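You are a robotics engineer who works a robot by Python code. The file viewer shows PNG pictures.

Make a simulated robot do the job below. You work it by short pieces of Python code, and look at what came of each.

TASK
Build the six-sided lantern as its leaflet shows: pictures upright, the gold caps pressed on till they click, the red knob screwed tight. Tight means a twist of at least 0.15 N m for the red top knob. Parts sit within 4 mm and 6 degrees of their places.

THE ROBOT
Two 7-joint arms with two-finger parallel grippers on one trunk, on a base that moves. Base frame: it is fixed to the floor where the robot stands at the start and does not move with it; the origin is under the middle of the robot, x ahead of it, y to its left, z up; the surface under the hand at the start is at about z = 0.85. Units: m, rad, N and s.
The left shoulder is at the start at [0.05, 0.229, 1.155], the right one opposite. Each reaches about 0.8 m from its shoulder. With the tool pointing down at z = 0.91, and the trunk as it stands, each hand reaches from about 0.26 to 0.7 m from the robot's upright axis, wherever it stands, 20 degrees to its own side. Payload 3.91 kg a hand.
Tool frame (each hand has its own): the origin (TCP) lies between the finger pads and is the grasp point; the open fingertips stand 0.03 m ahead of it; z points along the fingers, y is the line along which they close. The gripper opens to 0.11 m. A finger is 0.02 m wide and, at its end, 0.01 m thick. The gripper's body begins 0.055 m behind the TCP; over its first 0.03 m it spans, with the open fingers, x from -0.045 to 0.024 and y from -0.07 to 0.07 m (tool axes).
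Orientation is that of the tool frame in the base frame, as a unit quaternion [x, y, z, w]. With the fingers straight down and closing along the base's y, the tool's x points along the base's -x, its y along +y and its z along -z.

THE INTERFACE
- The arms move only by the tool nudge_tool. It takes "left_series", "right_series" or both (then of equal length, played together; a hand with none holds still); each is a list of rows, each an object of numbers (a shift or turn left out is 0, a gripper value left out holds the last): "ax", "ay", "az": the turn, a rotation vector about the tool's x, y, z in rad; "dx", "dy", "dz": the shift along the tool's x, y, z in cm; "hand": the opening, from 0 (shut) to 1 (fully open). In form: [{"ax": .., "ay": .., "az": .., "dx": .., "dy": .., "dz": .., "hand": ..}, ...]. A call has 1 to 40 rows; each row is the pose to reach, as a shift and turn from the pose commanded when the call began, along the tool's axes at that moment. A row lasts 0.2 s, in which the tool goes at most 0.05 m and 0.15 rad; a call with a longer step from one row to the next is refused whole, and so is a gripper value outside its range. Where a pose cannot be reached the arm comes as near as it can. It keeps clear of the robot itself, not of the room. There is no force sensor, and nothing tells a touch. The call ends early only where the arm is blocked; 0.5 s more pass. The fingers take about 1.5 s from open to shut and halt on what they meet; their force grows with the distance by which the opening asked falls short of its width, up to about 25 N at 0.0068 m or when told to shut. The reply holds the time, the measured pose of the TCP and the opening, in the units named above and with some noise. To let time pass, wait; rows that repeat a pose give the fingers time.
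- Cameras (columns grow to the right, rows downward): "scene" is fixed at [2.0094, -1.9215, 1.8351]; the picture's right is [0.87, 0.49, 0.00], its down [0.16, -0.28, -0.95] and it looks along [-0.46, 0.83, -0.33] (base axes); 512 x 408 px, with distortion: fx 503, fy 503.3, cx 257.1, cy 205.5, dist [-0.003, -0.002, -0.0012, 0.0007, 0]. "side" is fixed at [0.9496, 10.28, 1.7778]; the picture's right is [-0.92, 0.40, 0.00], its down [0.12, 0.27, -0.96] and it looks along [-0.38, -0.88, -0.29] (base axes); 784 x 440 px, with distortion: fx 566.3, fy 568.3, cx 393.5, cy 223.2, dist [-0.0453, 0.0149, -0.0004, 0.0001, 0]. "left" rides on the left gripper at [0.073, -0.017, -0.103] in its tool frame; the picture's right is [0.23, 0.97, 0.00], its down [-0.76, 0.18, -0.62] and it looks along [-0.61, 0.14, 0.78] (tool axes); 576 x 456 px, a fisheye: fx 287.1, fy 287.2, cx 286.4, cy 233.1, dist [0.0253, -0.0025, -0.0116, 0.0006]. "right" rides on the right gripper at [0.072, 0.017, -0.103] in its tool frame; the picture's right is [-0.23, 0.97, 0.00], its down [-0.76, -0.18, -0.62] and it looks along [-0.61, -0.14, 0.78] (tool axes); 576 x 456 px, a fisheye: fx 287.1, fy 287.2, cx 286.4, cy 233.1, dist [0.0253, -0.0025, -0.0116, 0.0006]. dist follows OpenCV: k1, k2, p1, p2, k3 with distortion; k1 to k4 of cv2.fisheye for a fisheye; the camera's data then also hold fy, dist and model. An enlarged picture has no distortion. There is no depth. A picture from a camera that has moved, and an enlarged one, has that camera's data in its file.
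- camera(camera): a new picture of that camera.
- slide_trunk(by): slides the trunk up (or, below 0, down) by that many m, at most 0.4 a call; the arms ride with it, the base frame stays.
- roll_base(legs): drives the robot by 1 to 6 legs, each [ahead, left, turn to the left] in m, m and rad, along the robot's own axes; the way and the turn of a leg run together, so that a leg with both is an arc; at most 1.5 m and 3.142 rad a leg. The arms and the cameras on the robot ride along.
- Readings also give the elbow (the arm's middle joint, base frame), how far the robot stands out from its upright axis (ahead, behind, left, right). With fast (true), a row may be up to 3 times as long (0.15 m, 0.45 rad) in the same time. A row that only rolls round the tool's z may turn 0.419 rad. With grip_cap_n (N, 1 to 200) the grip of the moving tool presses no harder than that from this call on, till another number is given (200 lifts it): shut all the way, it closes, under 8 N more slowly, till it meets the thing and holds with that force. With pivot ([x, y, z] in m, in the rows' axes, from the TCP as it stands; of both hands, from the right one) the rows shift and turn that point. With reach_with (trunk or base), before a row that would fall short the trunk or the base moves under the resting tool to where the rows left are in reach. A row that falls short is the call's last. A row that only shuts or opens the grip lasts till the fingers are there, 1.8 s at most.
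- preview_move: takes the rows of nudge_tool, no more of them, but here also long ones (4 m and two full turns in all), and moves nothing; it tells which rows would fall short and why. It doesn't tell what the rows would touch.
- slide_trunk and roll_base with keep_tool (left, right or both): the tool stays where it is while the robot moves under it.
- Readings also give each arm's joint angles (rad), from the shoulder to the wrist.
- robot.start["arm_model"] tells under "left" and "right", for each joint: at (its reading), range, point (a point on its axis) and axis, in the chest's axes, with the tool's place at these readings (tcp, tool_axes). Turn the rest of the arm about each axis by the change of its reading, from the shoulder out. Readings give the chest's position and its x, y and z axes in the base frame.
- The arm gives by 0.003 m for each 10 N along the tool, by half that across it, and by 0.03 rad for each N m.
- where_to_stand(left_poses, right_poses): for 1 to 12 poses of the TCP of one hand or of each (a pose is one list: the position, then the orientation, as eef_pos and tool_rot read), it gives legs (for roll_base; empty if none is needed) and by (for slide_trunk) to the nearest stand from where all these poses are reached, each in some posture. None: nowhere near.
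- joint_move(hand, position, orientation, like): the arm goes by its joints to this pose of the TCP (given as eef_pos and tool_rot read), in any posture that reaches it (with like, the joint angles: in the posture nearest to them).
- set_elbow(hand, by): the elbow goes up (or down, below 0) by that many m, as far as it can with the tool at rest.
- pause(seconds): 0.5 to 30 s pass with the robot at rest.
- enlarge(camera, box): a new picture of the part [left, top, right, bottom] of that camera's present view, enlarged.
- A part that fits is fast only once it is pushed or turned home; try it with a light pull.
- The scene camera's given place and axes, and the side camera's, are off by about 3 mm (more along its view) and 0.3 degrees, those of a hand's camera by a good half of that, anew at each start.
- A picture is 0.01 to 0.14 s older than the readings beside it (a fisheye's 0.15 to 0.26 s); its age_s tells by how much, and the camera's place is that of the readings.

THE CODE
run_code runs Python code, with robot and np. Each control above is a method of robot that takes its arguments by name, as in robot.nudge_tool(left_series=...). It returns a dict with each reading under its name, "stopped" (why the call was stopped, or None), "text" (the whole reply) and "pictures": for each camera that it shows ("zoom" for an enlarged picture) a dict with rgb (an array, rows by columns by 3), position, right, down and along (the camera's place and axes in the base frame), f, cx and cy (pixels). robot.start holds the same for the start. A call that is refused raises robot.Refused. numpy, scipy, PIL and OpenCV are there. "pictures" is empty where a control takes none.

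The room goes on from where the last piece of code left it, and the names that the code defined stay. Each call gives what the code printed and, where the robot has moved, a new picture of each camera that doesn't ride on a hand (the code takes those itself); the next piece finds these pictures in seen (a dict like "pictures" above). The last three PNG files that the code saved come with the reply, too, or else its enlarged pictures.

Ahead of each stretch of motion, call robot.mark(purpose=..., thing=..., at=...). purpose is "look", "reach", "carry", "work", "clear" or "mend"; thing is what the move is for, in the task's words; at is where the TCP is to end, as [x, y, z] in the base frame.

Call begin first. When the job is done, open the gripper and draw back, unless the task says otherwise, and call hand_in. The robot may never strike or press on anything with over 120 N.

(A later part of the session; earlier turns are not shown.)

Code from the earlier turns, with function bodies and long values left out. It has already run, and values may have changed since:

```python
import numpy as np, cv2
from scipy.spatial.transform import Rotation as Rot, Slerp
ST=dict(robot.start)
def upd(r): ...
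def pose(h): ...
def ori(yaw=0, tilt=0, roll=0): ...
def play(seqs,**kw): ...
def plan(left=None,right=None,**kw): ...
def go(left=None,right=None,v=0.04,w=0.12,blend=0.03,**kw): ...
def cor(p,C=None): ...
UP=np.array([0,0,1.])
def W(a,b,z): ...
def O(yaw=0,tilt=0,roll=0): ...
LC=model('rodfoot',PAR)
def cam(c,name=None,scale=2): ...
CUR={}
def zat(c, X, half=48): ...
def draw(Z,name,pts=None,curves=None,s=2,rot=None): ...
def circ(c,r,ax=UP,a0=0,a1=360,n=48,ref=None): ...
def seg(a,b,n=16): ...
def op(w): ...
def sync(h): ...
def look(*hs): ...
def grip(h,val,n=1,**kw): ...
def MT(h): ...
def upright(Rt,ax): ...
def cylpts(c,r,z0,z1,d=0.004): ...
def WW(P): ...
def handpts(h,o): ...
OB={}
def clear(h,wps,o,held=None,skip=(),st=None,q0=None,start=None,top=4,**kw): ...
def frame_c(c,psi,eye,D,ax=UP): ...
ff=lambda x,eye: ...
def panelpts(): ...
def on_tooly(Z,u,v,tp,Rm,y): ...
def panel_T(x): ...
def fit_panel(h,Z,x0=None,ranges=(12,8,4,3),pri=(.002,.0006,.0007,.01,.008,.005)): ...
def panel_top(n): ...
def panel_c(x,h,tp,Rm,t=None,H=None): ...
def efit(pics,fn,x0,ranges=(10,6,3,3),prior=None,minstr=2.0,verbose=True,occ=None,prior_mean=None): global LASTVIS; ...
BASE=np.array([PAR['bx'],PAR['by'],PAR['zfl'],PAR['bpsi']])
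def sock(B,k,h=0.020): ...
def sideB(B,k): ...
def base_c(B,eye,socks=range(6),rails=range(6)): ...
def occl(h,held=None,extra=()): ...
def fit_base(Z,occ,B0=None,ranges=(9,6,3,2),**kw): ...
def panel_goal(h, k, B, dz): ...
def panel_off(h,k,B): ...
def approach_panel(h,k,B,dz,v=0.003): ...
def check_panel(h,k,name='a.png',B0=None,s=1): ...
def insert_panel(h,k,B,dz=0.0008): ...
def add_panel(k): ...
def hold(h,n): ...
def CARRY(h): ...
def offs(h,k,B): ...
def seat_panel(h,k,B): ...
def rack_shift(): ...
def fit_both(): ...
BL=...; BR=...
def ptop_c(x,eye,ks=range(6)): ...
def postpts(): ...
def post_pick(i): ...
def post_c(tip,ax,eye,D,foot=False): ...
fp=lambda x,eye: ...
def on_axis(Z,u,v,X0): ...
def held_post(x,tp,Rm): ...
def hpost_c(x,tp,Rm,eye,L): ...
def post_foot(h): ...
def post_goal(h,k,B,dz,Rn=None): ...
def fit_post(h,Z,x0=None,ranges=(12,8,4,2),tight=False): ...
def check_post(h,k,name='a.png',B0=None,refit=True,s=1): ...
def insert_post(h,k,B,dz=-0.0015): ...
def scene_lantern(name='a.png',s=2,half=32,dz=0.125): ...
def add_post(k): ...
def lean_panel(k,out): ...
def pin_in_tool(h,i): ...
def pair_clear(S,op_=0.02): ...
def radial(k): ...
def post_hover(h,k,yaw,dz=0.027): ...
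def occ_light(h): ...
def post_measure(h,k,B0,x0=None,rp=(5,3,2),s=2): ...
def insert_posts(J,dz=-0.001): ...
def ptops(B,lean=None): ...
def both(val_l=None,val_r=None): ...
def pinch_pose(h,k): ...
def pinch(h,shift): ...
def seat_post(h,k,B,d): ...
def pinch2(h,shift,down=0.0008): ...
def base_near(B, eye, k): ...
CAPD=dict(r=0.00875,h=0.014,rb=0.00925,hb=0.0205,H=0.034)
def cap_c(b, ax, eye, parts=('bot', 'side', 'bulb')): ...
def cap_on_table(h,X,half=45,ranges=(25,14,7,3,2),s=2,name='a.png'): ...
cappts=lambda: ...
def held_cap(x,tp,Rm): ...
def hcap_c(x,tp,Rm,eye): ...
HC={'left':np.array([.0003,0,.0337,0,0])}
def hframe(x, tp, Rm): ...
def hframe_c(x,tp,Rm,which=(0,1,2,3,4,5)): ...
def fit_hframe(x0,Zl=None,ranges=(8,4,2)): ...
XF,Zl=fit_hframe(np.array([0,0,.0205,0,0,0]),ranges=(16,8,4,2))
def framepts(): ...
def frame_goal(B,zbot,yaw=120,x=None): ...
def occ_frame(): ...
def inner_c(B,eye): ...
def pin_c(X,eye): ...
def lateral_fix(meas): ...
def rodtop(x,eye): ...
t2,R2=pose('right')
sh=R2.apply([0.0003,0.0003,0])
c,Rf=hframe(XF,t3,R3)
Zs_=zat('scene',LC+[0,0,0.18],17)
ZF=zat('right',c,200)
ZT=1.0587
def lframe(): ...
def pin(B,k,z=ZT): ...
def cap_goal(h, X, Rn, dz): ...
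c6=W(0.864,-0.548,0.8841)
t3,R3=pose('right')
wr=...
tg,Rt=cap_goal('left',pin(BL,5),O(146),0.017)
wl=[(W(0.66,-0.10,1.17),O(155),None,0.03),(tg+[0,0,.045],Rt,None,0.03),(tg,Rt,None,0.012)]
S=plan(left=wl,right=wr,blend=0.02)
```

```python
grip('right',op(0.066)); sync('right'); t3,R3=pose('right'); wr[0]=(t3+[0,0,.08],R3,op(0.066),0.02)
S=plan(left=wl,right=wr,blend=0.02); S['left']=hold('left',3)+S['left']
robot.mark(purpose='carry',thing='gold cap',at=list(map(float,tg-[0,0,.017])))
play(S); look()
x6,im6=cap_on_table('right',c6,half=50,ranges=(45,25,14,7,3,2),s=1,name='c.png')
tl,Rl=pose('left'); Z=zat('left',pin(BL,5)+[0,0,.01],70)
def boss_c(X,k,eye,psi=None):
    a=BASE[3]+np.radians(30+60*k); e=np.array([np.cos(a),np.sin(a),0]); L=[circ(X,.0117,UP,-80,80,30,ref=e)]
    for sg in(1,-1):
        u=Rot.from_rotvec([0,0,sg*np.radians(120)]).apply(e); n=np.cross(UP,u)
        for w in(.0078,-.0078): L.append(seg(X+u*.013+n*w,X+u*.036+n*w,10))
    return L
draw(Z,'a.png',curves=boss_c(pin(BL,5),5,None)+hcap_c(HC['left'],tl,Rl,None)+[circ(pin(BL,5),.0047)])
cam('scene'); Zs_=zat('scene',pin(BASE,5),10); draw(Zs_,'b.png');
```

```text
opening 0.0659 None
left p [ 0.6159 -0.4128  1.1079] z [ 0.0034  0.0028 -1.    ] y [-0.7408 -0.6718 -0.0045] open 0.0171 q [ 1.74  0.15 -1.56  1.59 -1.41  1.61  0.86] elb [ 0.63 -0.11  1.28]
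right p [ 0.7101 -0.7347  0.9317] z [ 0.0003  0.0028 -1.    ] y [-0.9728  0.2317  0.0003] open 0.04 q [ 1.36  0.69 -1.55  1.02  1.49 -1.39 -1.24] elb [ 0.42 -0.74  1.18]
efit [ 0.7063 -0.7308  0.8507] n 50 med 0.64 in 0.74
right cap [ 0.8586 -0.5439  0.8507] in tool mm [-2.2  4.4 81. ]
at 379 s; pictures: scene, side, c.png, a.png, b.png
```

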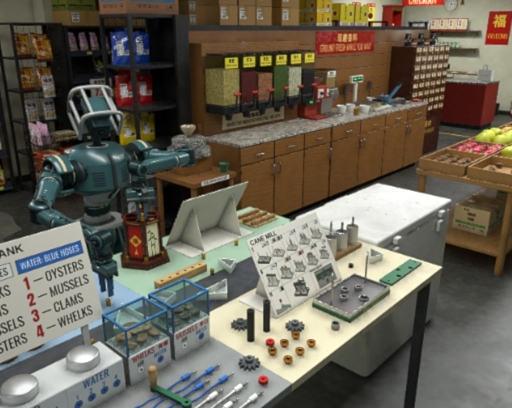

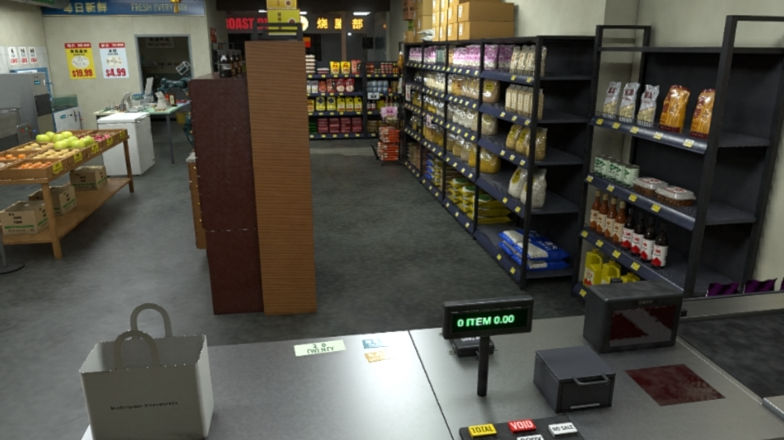

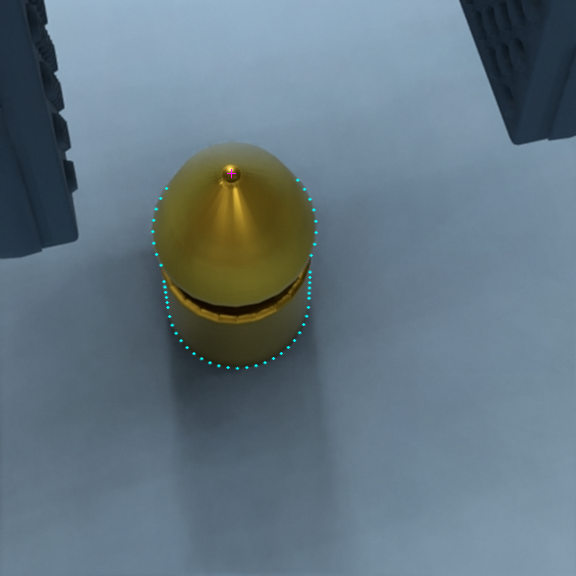

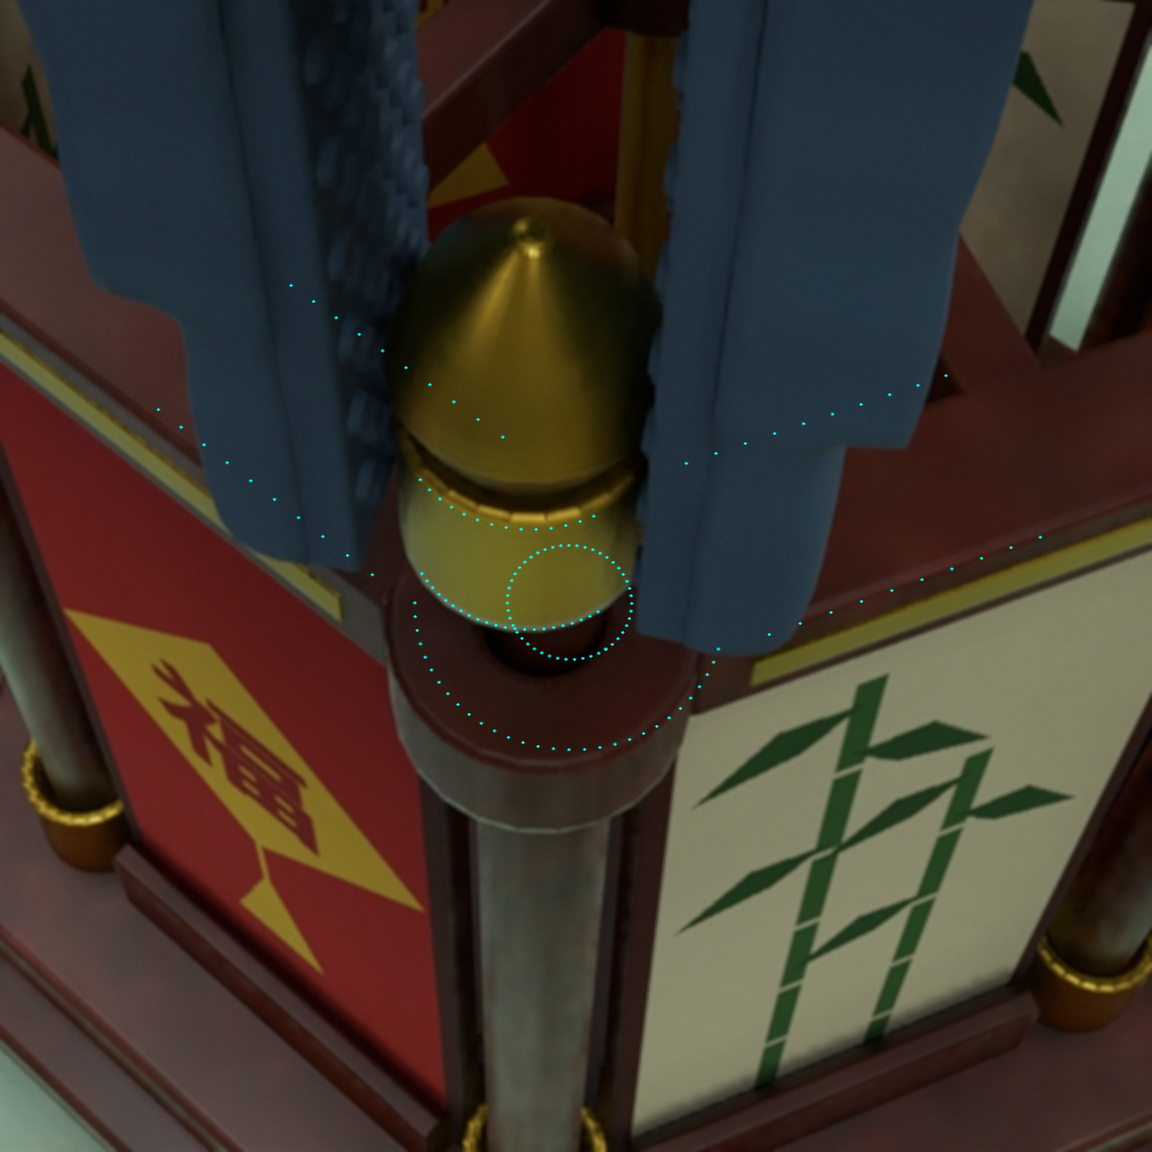

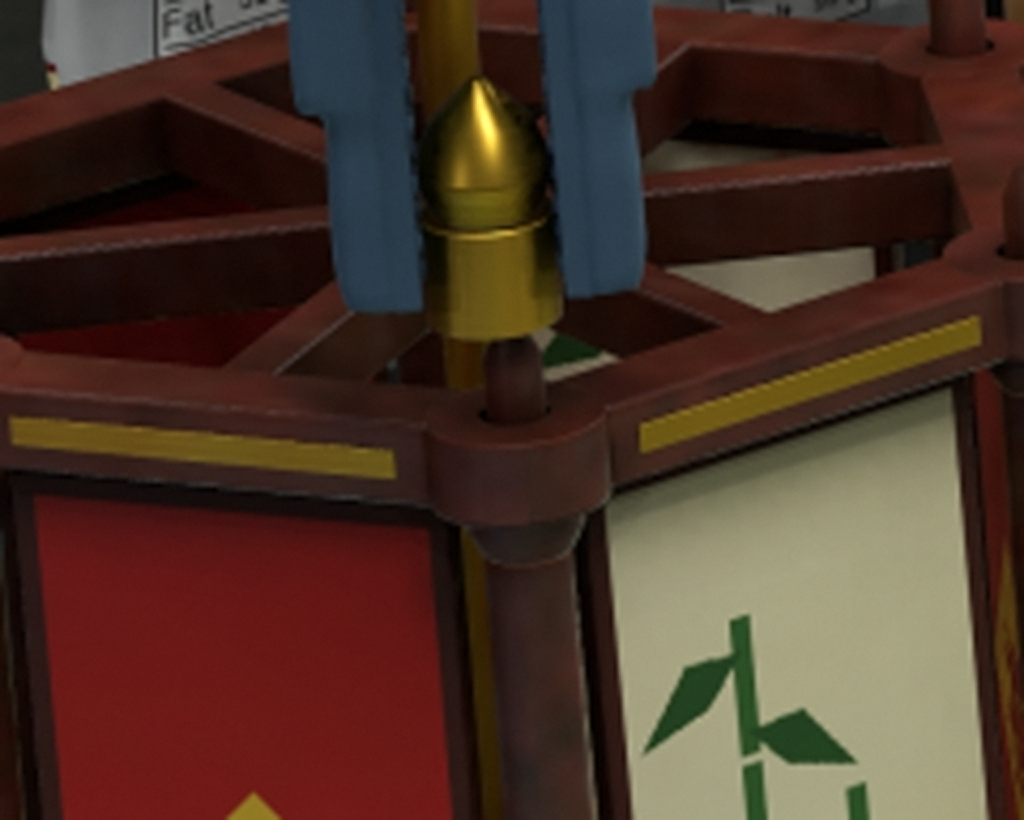

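```python
def boss_c(X,k,eye,bars=True):
    a=BASE[3]+np.radians(30+60*k); e=np.array([np.cos(a),np.sin(a),0]); v=(eye-X)*[1,1,0]; v/=np.linalg.norm(v); ang=np.degrees(np.arctan2(np.cross(e,v)[2],e@v))
    L=[circ(X,.0117,UP,-80,80,36,ref=e)]
    if abs(ang)<100: L.append(circ(X-[0,0,.012],.0117,UP,max(-80,ang-65),min(80,ang+65),24,ref=e))
    for sg in(1,-1):
        u=Rot.from_rotvec([0,0,sg*np.radians(120)]).apply(e); n=np.cross(UP,u)
        for w in(.0073,-.0073): L.append(seg(X+u*.014+n*w,X+u*.036+n*w,8))
    return L
def occ_cap(h):
    tp,Rm=pose(h); P=tp+Rm.apply(handpts(h,ST[h+'_opening'])); P=P[np.linalg.norm(P-CUR[h]['position'],axis=1)>0.05]
    b,ax=held_cap(HC[h],tp,Rm); return np.vstack([P,b+cylpts([0,0],.005,0.003,.028)])
def cap_measure(h,k,X0,ranges=(22,12,6,3,2),name='a.png',s=2):
    tp,Rm=pose(h); Z=zat(h,X0+[0,0,.008],60)
    base=boss_c(X0,k,cor(Z)['position'])
    X=efit([Z],lambda x,eye: [C-X0+x for C in base],X0,ranges=ranges,prior=[.004,.004,.0006],occ=occ_cap(h)); vis=np.vstack(base)[LASTVIS[0]]-X0+X
    b,ax=held_cap(HC[h],tp,Rm); d=b-X; print(h,'boss',np.round(X,4),'cap off mm',np.round(d*1000,1),'tool',np.round(Rm.inv().apply(d*[1,1,0])*1000,1),'tilt',np.round(ax[:2]*1000,1))
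    im=draw(Z,name,curves=[vis]+hcap_c(HC[h],tp,Rm,None),pts={'':b+ax*CAPD['H']},s=s); return X,d,im
X5,d,_=cap_measure('left',5,pin(BL,5))
```

```text
efit [ 0.6167 -0.4141  1.0587] n 50 med 0.47 in 0.84
left boss [ 0.6167 -0.4141  1.0587] cap off mm [-1.4 -0.3 15.1] tool [-0.8  1.2 -0. ] tilt [-6.4  0.2]
at 379 s; pictures: a.png
```

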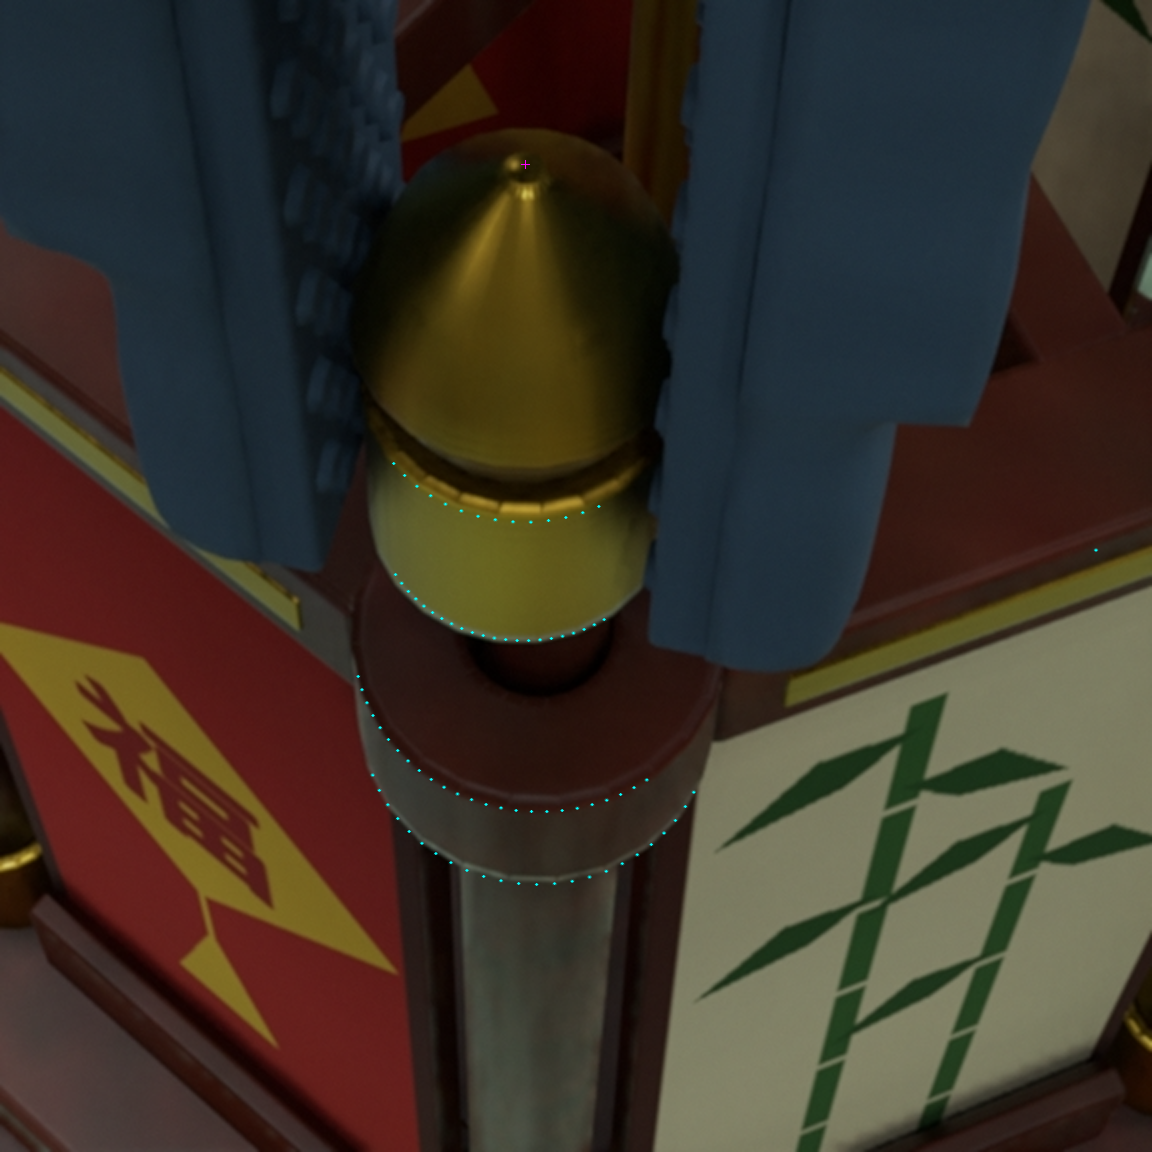

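```python
tl,Rl=pose('left'); b,ax=held_cap(HC['left'],tl,Rl); Rt=upright(Rl,Rl.inv().apply(ax))
bt=b+Rl.apply([0.0011,-0.0018,0]); off=Rt.apply(HC['left'][:3])
g6=x6+[0,0,0.0336]
robot.mark(purpose='work',thing='gold cap',at=list(map(float,bt-off-[0,0,.0135])))
go(left=[(bt-off-[0,0,.0005],Rt,None,0.002),(bt-off-[0,0,.0140],Rt,None,0.003)],right=[(g6+[0,0,.03],O(90),None,0.012),(g6,O(90),None,0.01)],blend=0.0005); look()
t2,R2=pose('left'); print('moved',(t2-tl)*1000)
x6b,_=cap_on_table('right',x6,half=60,ranges=(12,6,3,2),s=1,name='c.png')
X5b,d,_=cap_measure('left',5,X5,ranges=(10,6,3,2))
cam('scene'); Zs_=zat('scene',pin(BASE,5),10); draw(Zs_,'b.png');
```

```text
left p [ 0.6194 -0.4111  1.0948] z [-0.0065  0.0051 -1.    ] y [-0.7408 -0.6718  0.0014] open 0.0171 q [ 1.71  0.15 -1.57  1.59 -1.43  1.59  0.85] elb [ 0.63 -0.11  1.28]
right p [ 0.7072 -0.7303  0.8843] z [ 0.0003  0.0028 -1.    ] y [-0.9728  0.2317  0.0003] open 0.04 q [ 1.28  0.65 -1.58  0.96  1.49 -1.29 -1.25] elb [ 0.42 -0.74  1.16]
moved [  3.9182   2.4307 -13.7955]
efit [ 0.7059 -0.7315  0.8512] n 50 med 0.38 in 0.76
right cap [ 0.8583 -0.5447  0.8512] in tool mm [ 0.5  0.6 33.6]
efit [ 0.6177 -0.4124  1.0586] n 36 med 0.61 in 0.64
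left boss [ 0.6177 -0.4124  1.0586] cap off mm [1.1 0.6 1.4] tool [ 0.3 -1.2 -0. ] tilt [ 4.8 -4.9]
at 381 s; pictures: scene, side, c.png, a.png, b.png
```

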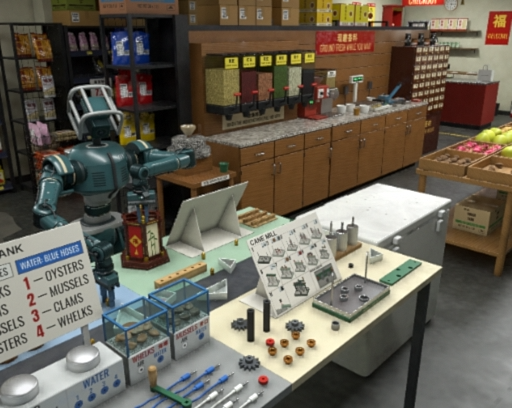

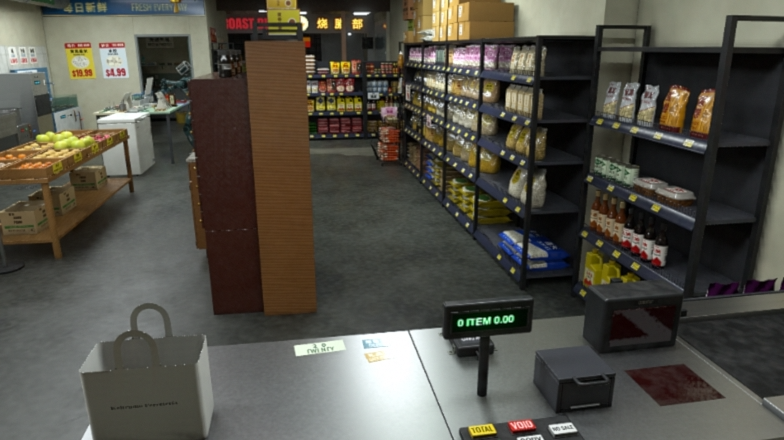

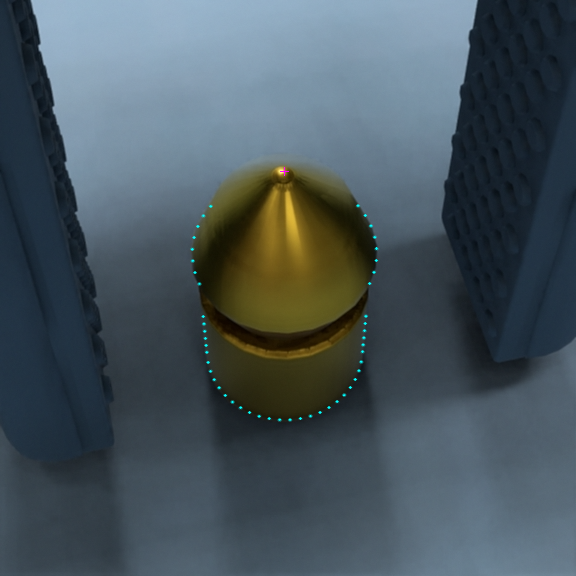

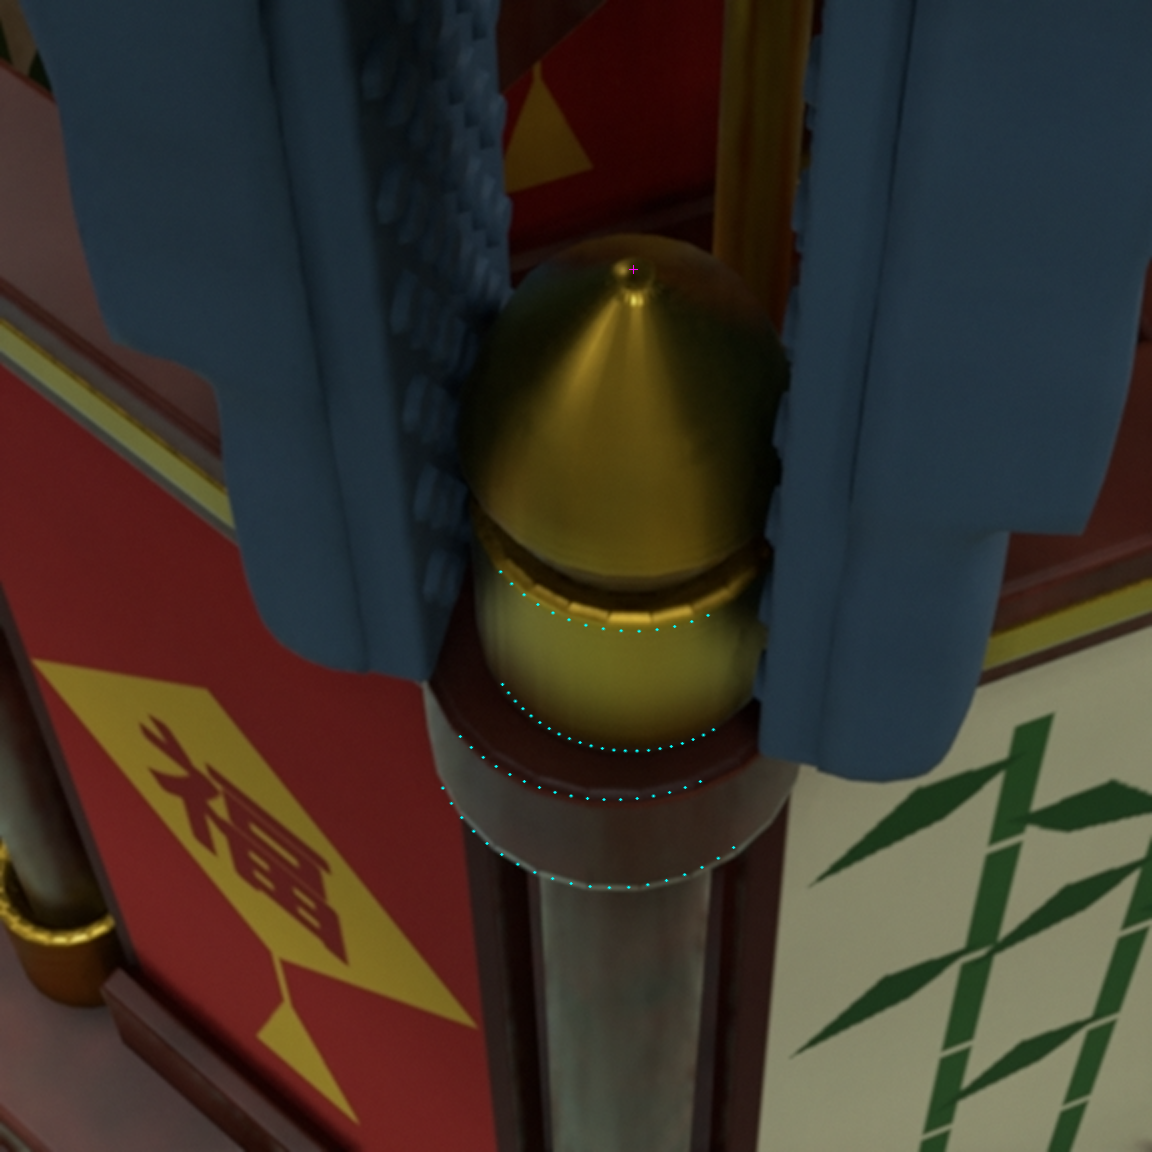

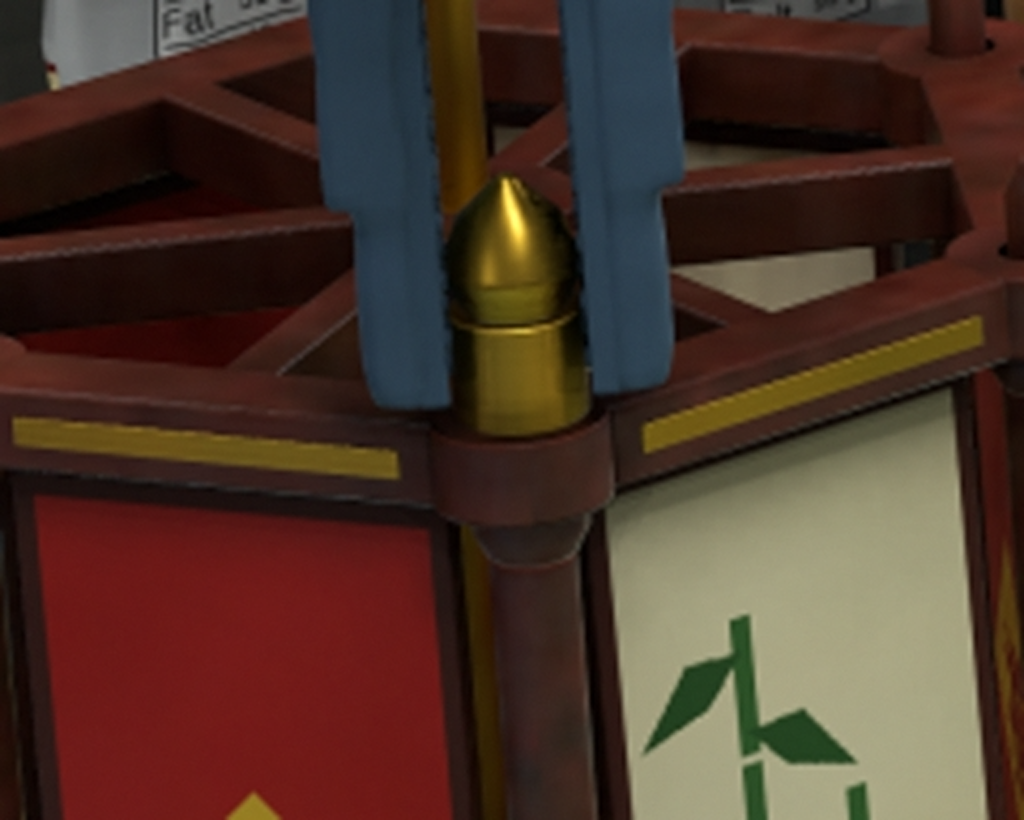

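```python
ZS0=Zs_
r=upd(robot.nudge_tool(left_series=[dict(dy=0.08,dz=0.1),dict(dy=0.08,dz=0.3),dict(dy=0.08,dz=0.5),dict(dy=0.08,dz=0.65)],right_series=[{'hand':op(0.03)},{'hand':op(0.02)},{'hand':0.0},{}])); print(r['stopped'],r['left_opening'],r['right_opening']); look()
t3,R3=pose('left'); print('moved',(t3-t2)*1000)
X5b,d,_=cap_measure('left',5,X5,ranges=(10,6,3,2))
cam('scene'); Zs_=zat('scene',pin(BASE,5),10); draw(Zs_,'b.png');
```

```text
None 0.0171 0.0173
moved [-2.585  -1.1907  0.1292]
efit [ 0.6166 -0.4124  1.0587] n 39 med 0.52 in 0.79
left boss [ 0.6166 -0.4124  1.0587] cap off mm [-0.1 -0.7  1.5] tool [ 0.4  0.6 -0. ] tilt [ 0.4 -0.3]
at 383 s; pictures: scene, side, a.png, b.png
```

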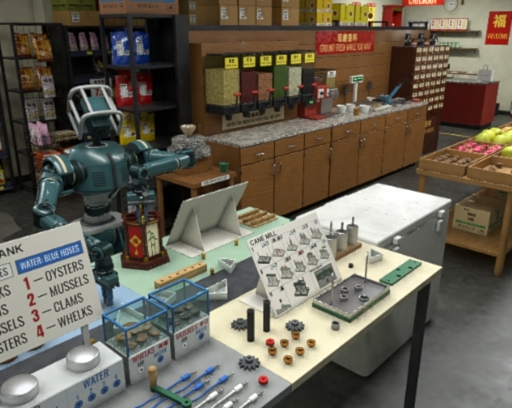

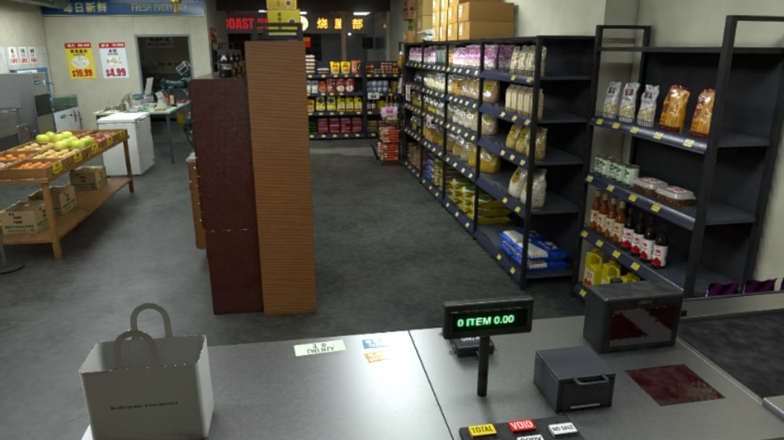

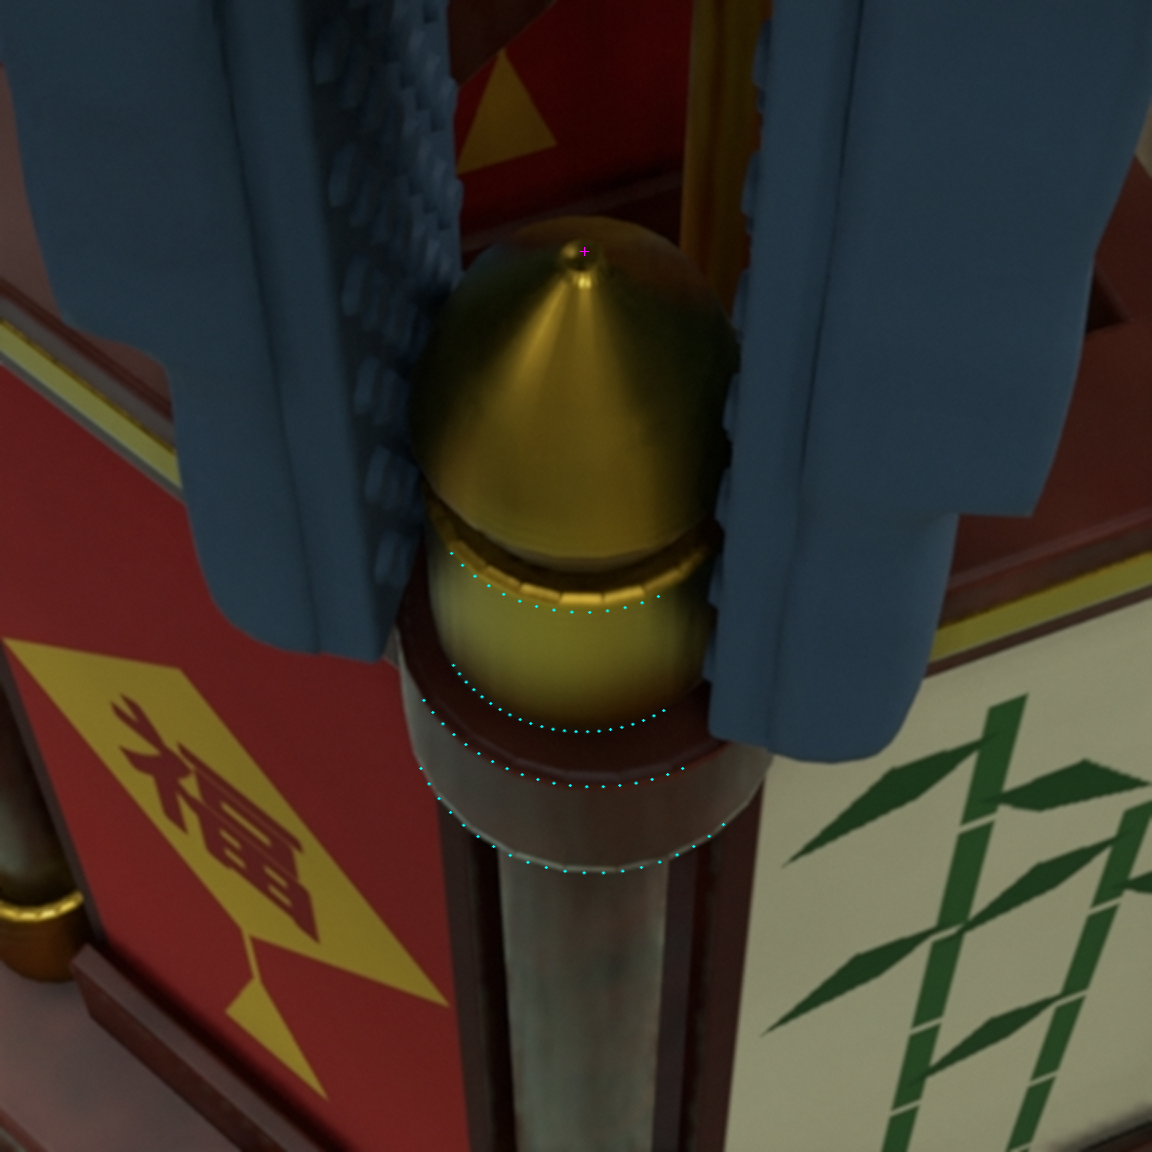

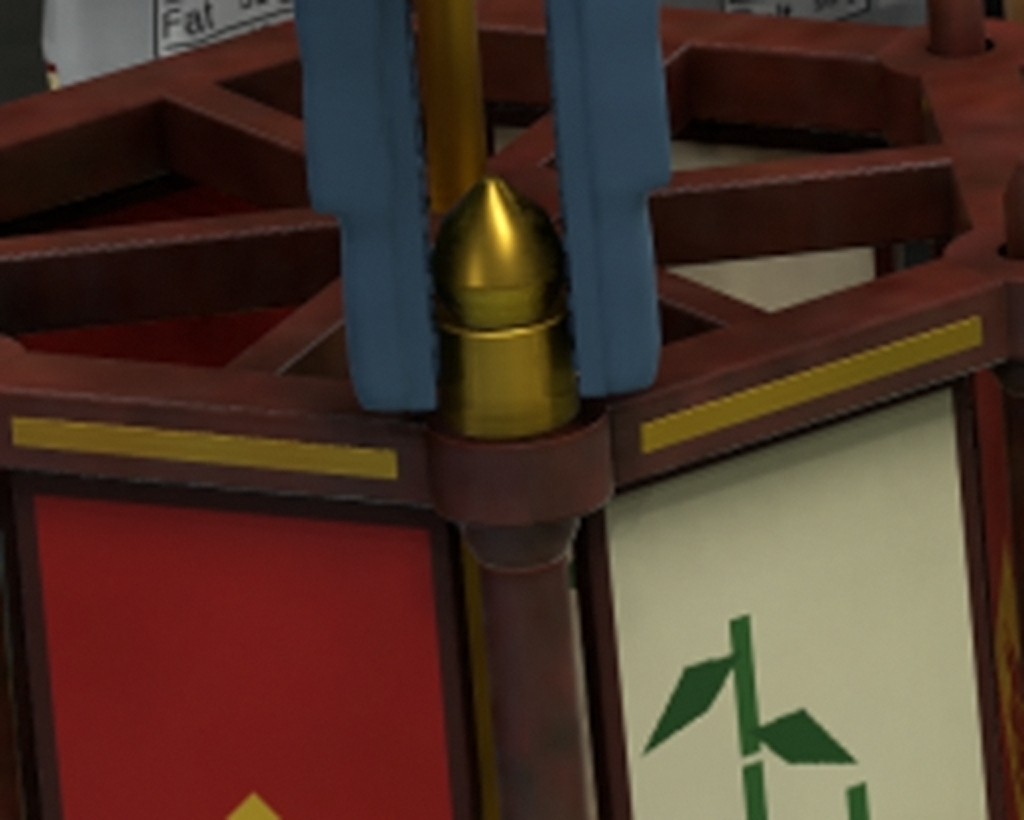

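```python
ZS1=Zs_
r=upd(robot.nudge_tool(left_series=[dict(dz=-0.3),dict(dz=-0.6,dy=-0.02),dict(dz=-0.75,dy=-0.02),dict(dz=-0.85,dy=-0.02)])); print(r['stopped'],r['left_opening']); look()
t4,R4=pose('left'); print('moved',(t4-t3)*1000)
cam('scene'); Zs_=zat('scene',pin(BASE,5),10); draw(Zs_,'b.png');
Z=zat('left',X5+[0,0,.008],60); draw(Z,'a.png',curves=hcap_c(HC['left'],t4,R4,None),s=1);
```

```text
None 0.0171
moved [1.1308 0.9155 0.8771]
at 384 s; pictures: scene, side, b.png, a.png
```

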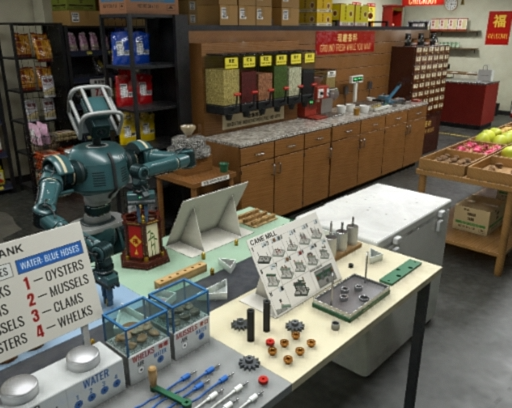

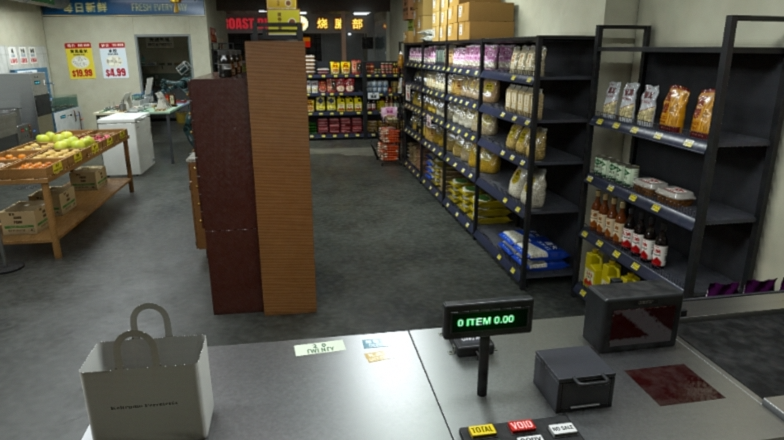

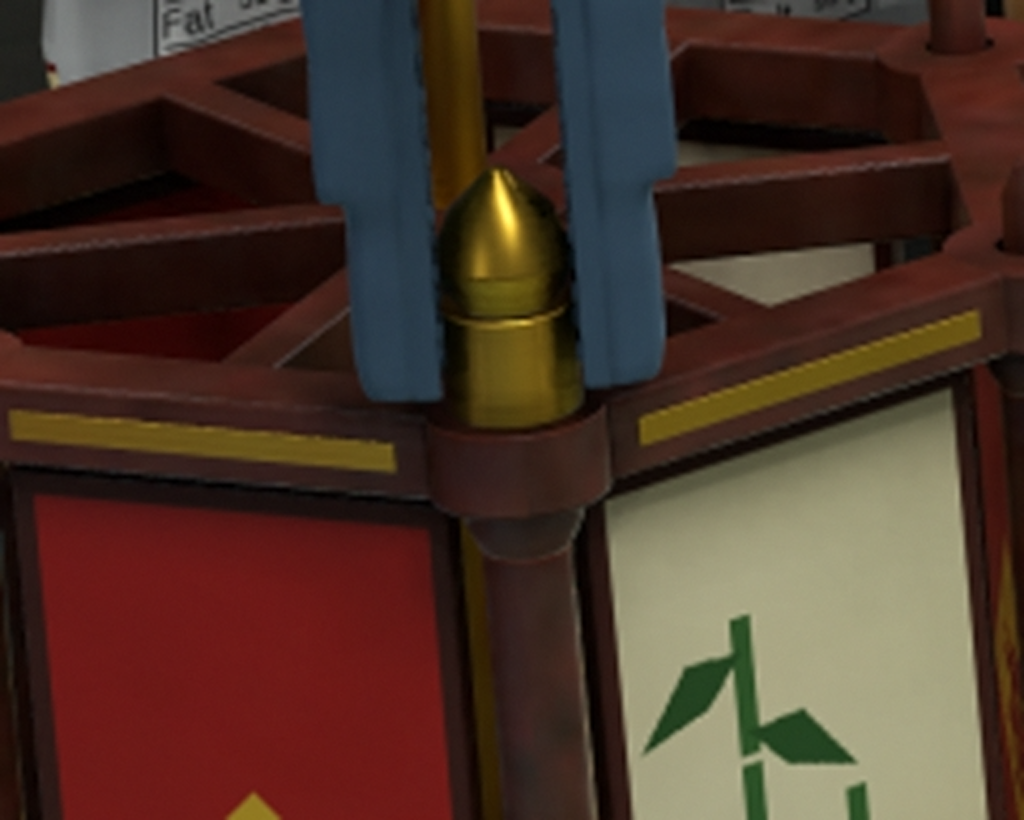

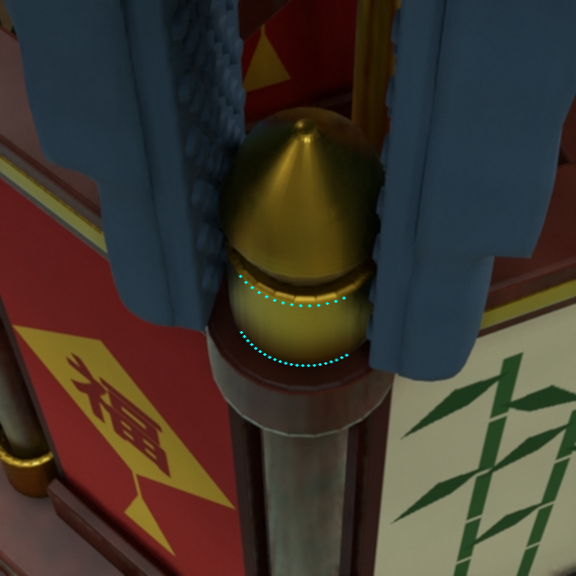

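```python
def add_cap(k): OB['L_cap%d'%k]=cylpts(sock(BASE,k),.0093,ZT,ZT+.034)
add_cap(5)
tR,RR=pose('right'); HC['right']=np.array([0.0005,0,0.0336,0,0])
Z4=zat('right',tR+RR.apply([0,0,.02]),45); b,ax=held_cap(HC['right'],tR,RR); draw(Z4,'a.png',curves=hcap_c(HC['right'],tR,RR,None),pts={'':b+ax*CAPD['H']},s=1)
tl,Rl=pose('left')
wl=[(tl+[0,0,.05],Rl,op(0.034),0.02),(W(0.69,-0.16,1.168),O(125)),(W(0.63,0.04,1.17),O(90))]
clear('left',wl,0.034,top=6,blend=0.02)
tg,Rt=cap_goal('right',pin(BR,4),O(90),0.018)
wr=[(tR+[0,0,.05],RR,None,0.02),(W(0.70,-0.40,1.125),O(90)),(tg+[0,0,.025],Rt,None,0.03),(tg,Rt,None,0.012)]
clear('right',wr,0.017,held=cappts(),top=6,blend=0.02)
S=plan(left=wl,right=wr,blend=0.02); pair_clear(S,0.034)
```

```text
rows 13 ik err 0.0002 margin 0.13 q [ 1.74  1.12 -1.3   2.16 -1.26  1.88 -0.46] hand-L_cap5 7mm@0 hand-L_frame 9mm@0 hand-L_post5 12mm@0 hand-L_p5 24mm@0 hand-L_p4 25mm@0 hand-rod 44mm@5
rows 19 ik err 0.0001 margin 0.27 q [ 1.69  0.57 -1.45  2.12  1.75 -1.67 -0.01] held-table 3mm@0 held-L_post4 6mm@18 hand-table 7mm@0 hand-L_post4 11mm@18 held-L_frame 18mm@18 hand-L_frame 22mm@18
hands apart 189 mm at row 18
at 384 s; pictures: a.png
```

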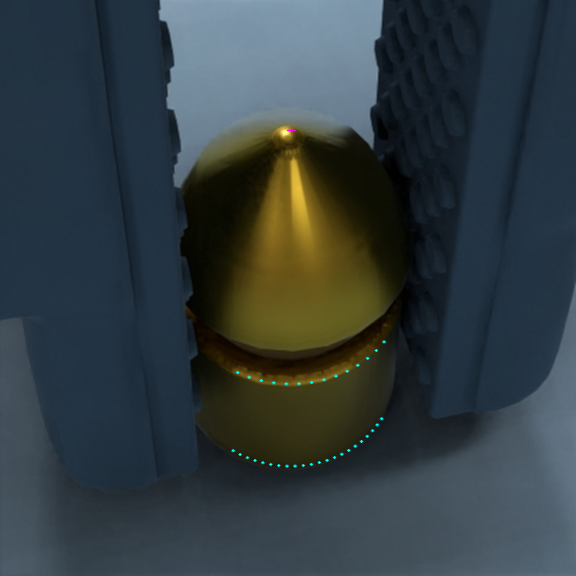

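```python
robot.mark(purpose='clear',thing='gold cap',at=list(map(float,W(0.63,0.04,1.17))))
r=upd(robot.nudge_tool(left_series=[dict(dz=0.1),dict(dz=0.2),dict(dz=0.2,hand=op(0.034))])); sync('left'); tl,Rl=pose('left'); wl[0]=(tl+[0,0,.05],Rl,op(0.034),0.02)
robot.mark(purpose='carry',thing='gold cap',at=list(map(float,tg-[0,0,.018])))
go(left=wl,right=wr,blend=0.02); look()
X4,d,_=cap_measure('right',4,pin(BR,4))
cam('scene'); Zs_=zat('scene',(pin(BASE,4)+pin(BASE,5))/2,10); draw(Zs_,'b.png');
```

```text
left p [ 0.6222 -0.1089  1.169 ] z [-0.0069  0.0022 -1.    ] y [-0.9731  0.2305  0.0072] open 0.0344 q [ 1.74  1.12 -1.3   2.16 -1.26  1.88 -0.46] elb [0.54 0.16 1.26]
right p [ 0.5403 -0.4345  1.109 ] z [-0.0025  0.0031 -1.    ] y [-0.9724  0.2332  0.0031] open 0.0173 q [ 1.69  0.56 -1.45  2.11  1.75 -1.67 -0.02] elb [ 0.44 -0.72  1.26]
efit [ 0.5365 -0.437   1.0587] n 52 med 0.50 in 0.77
right boss [ 0.5365 -0.437   1.0587] cap off mm [ 3.   0.5 16.9] tool [-1.2 -2.8 -0. ] tilt [ 0.4 -1.8]
at 390 s; pictures: scene, side, a.png, b.png
```

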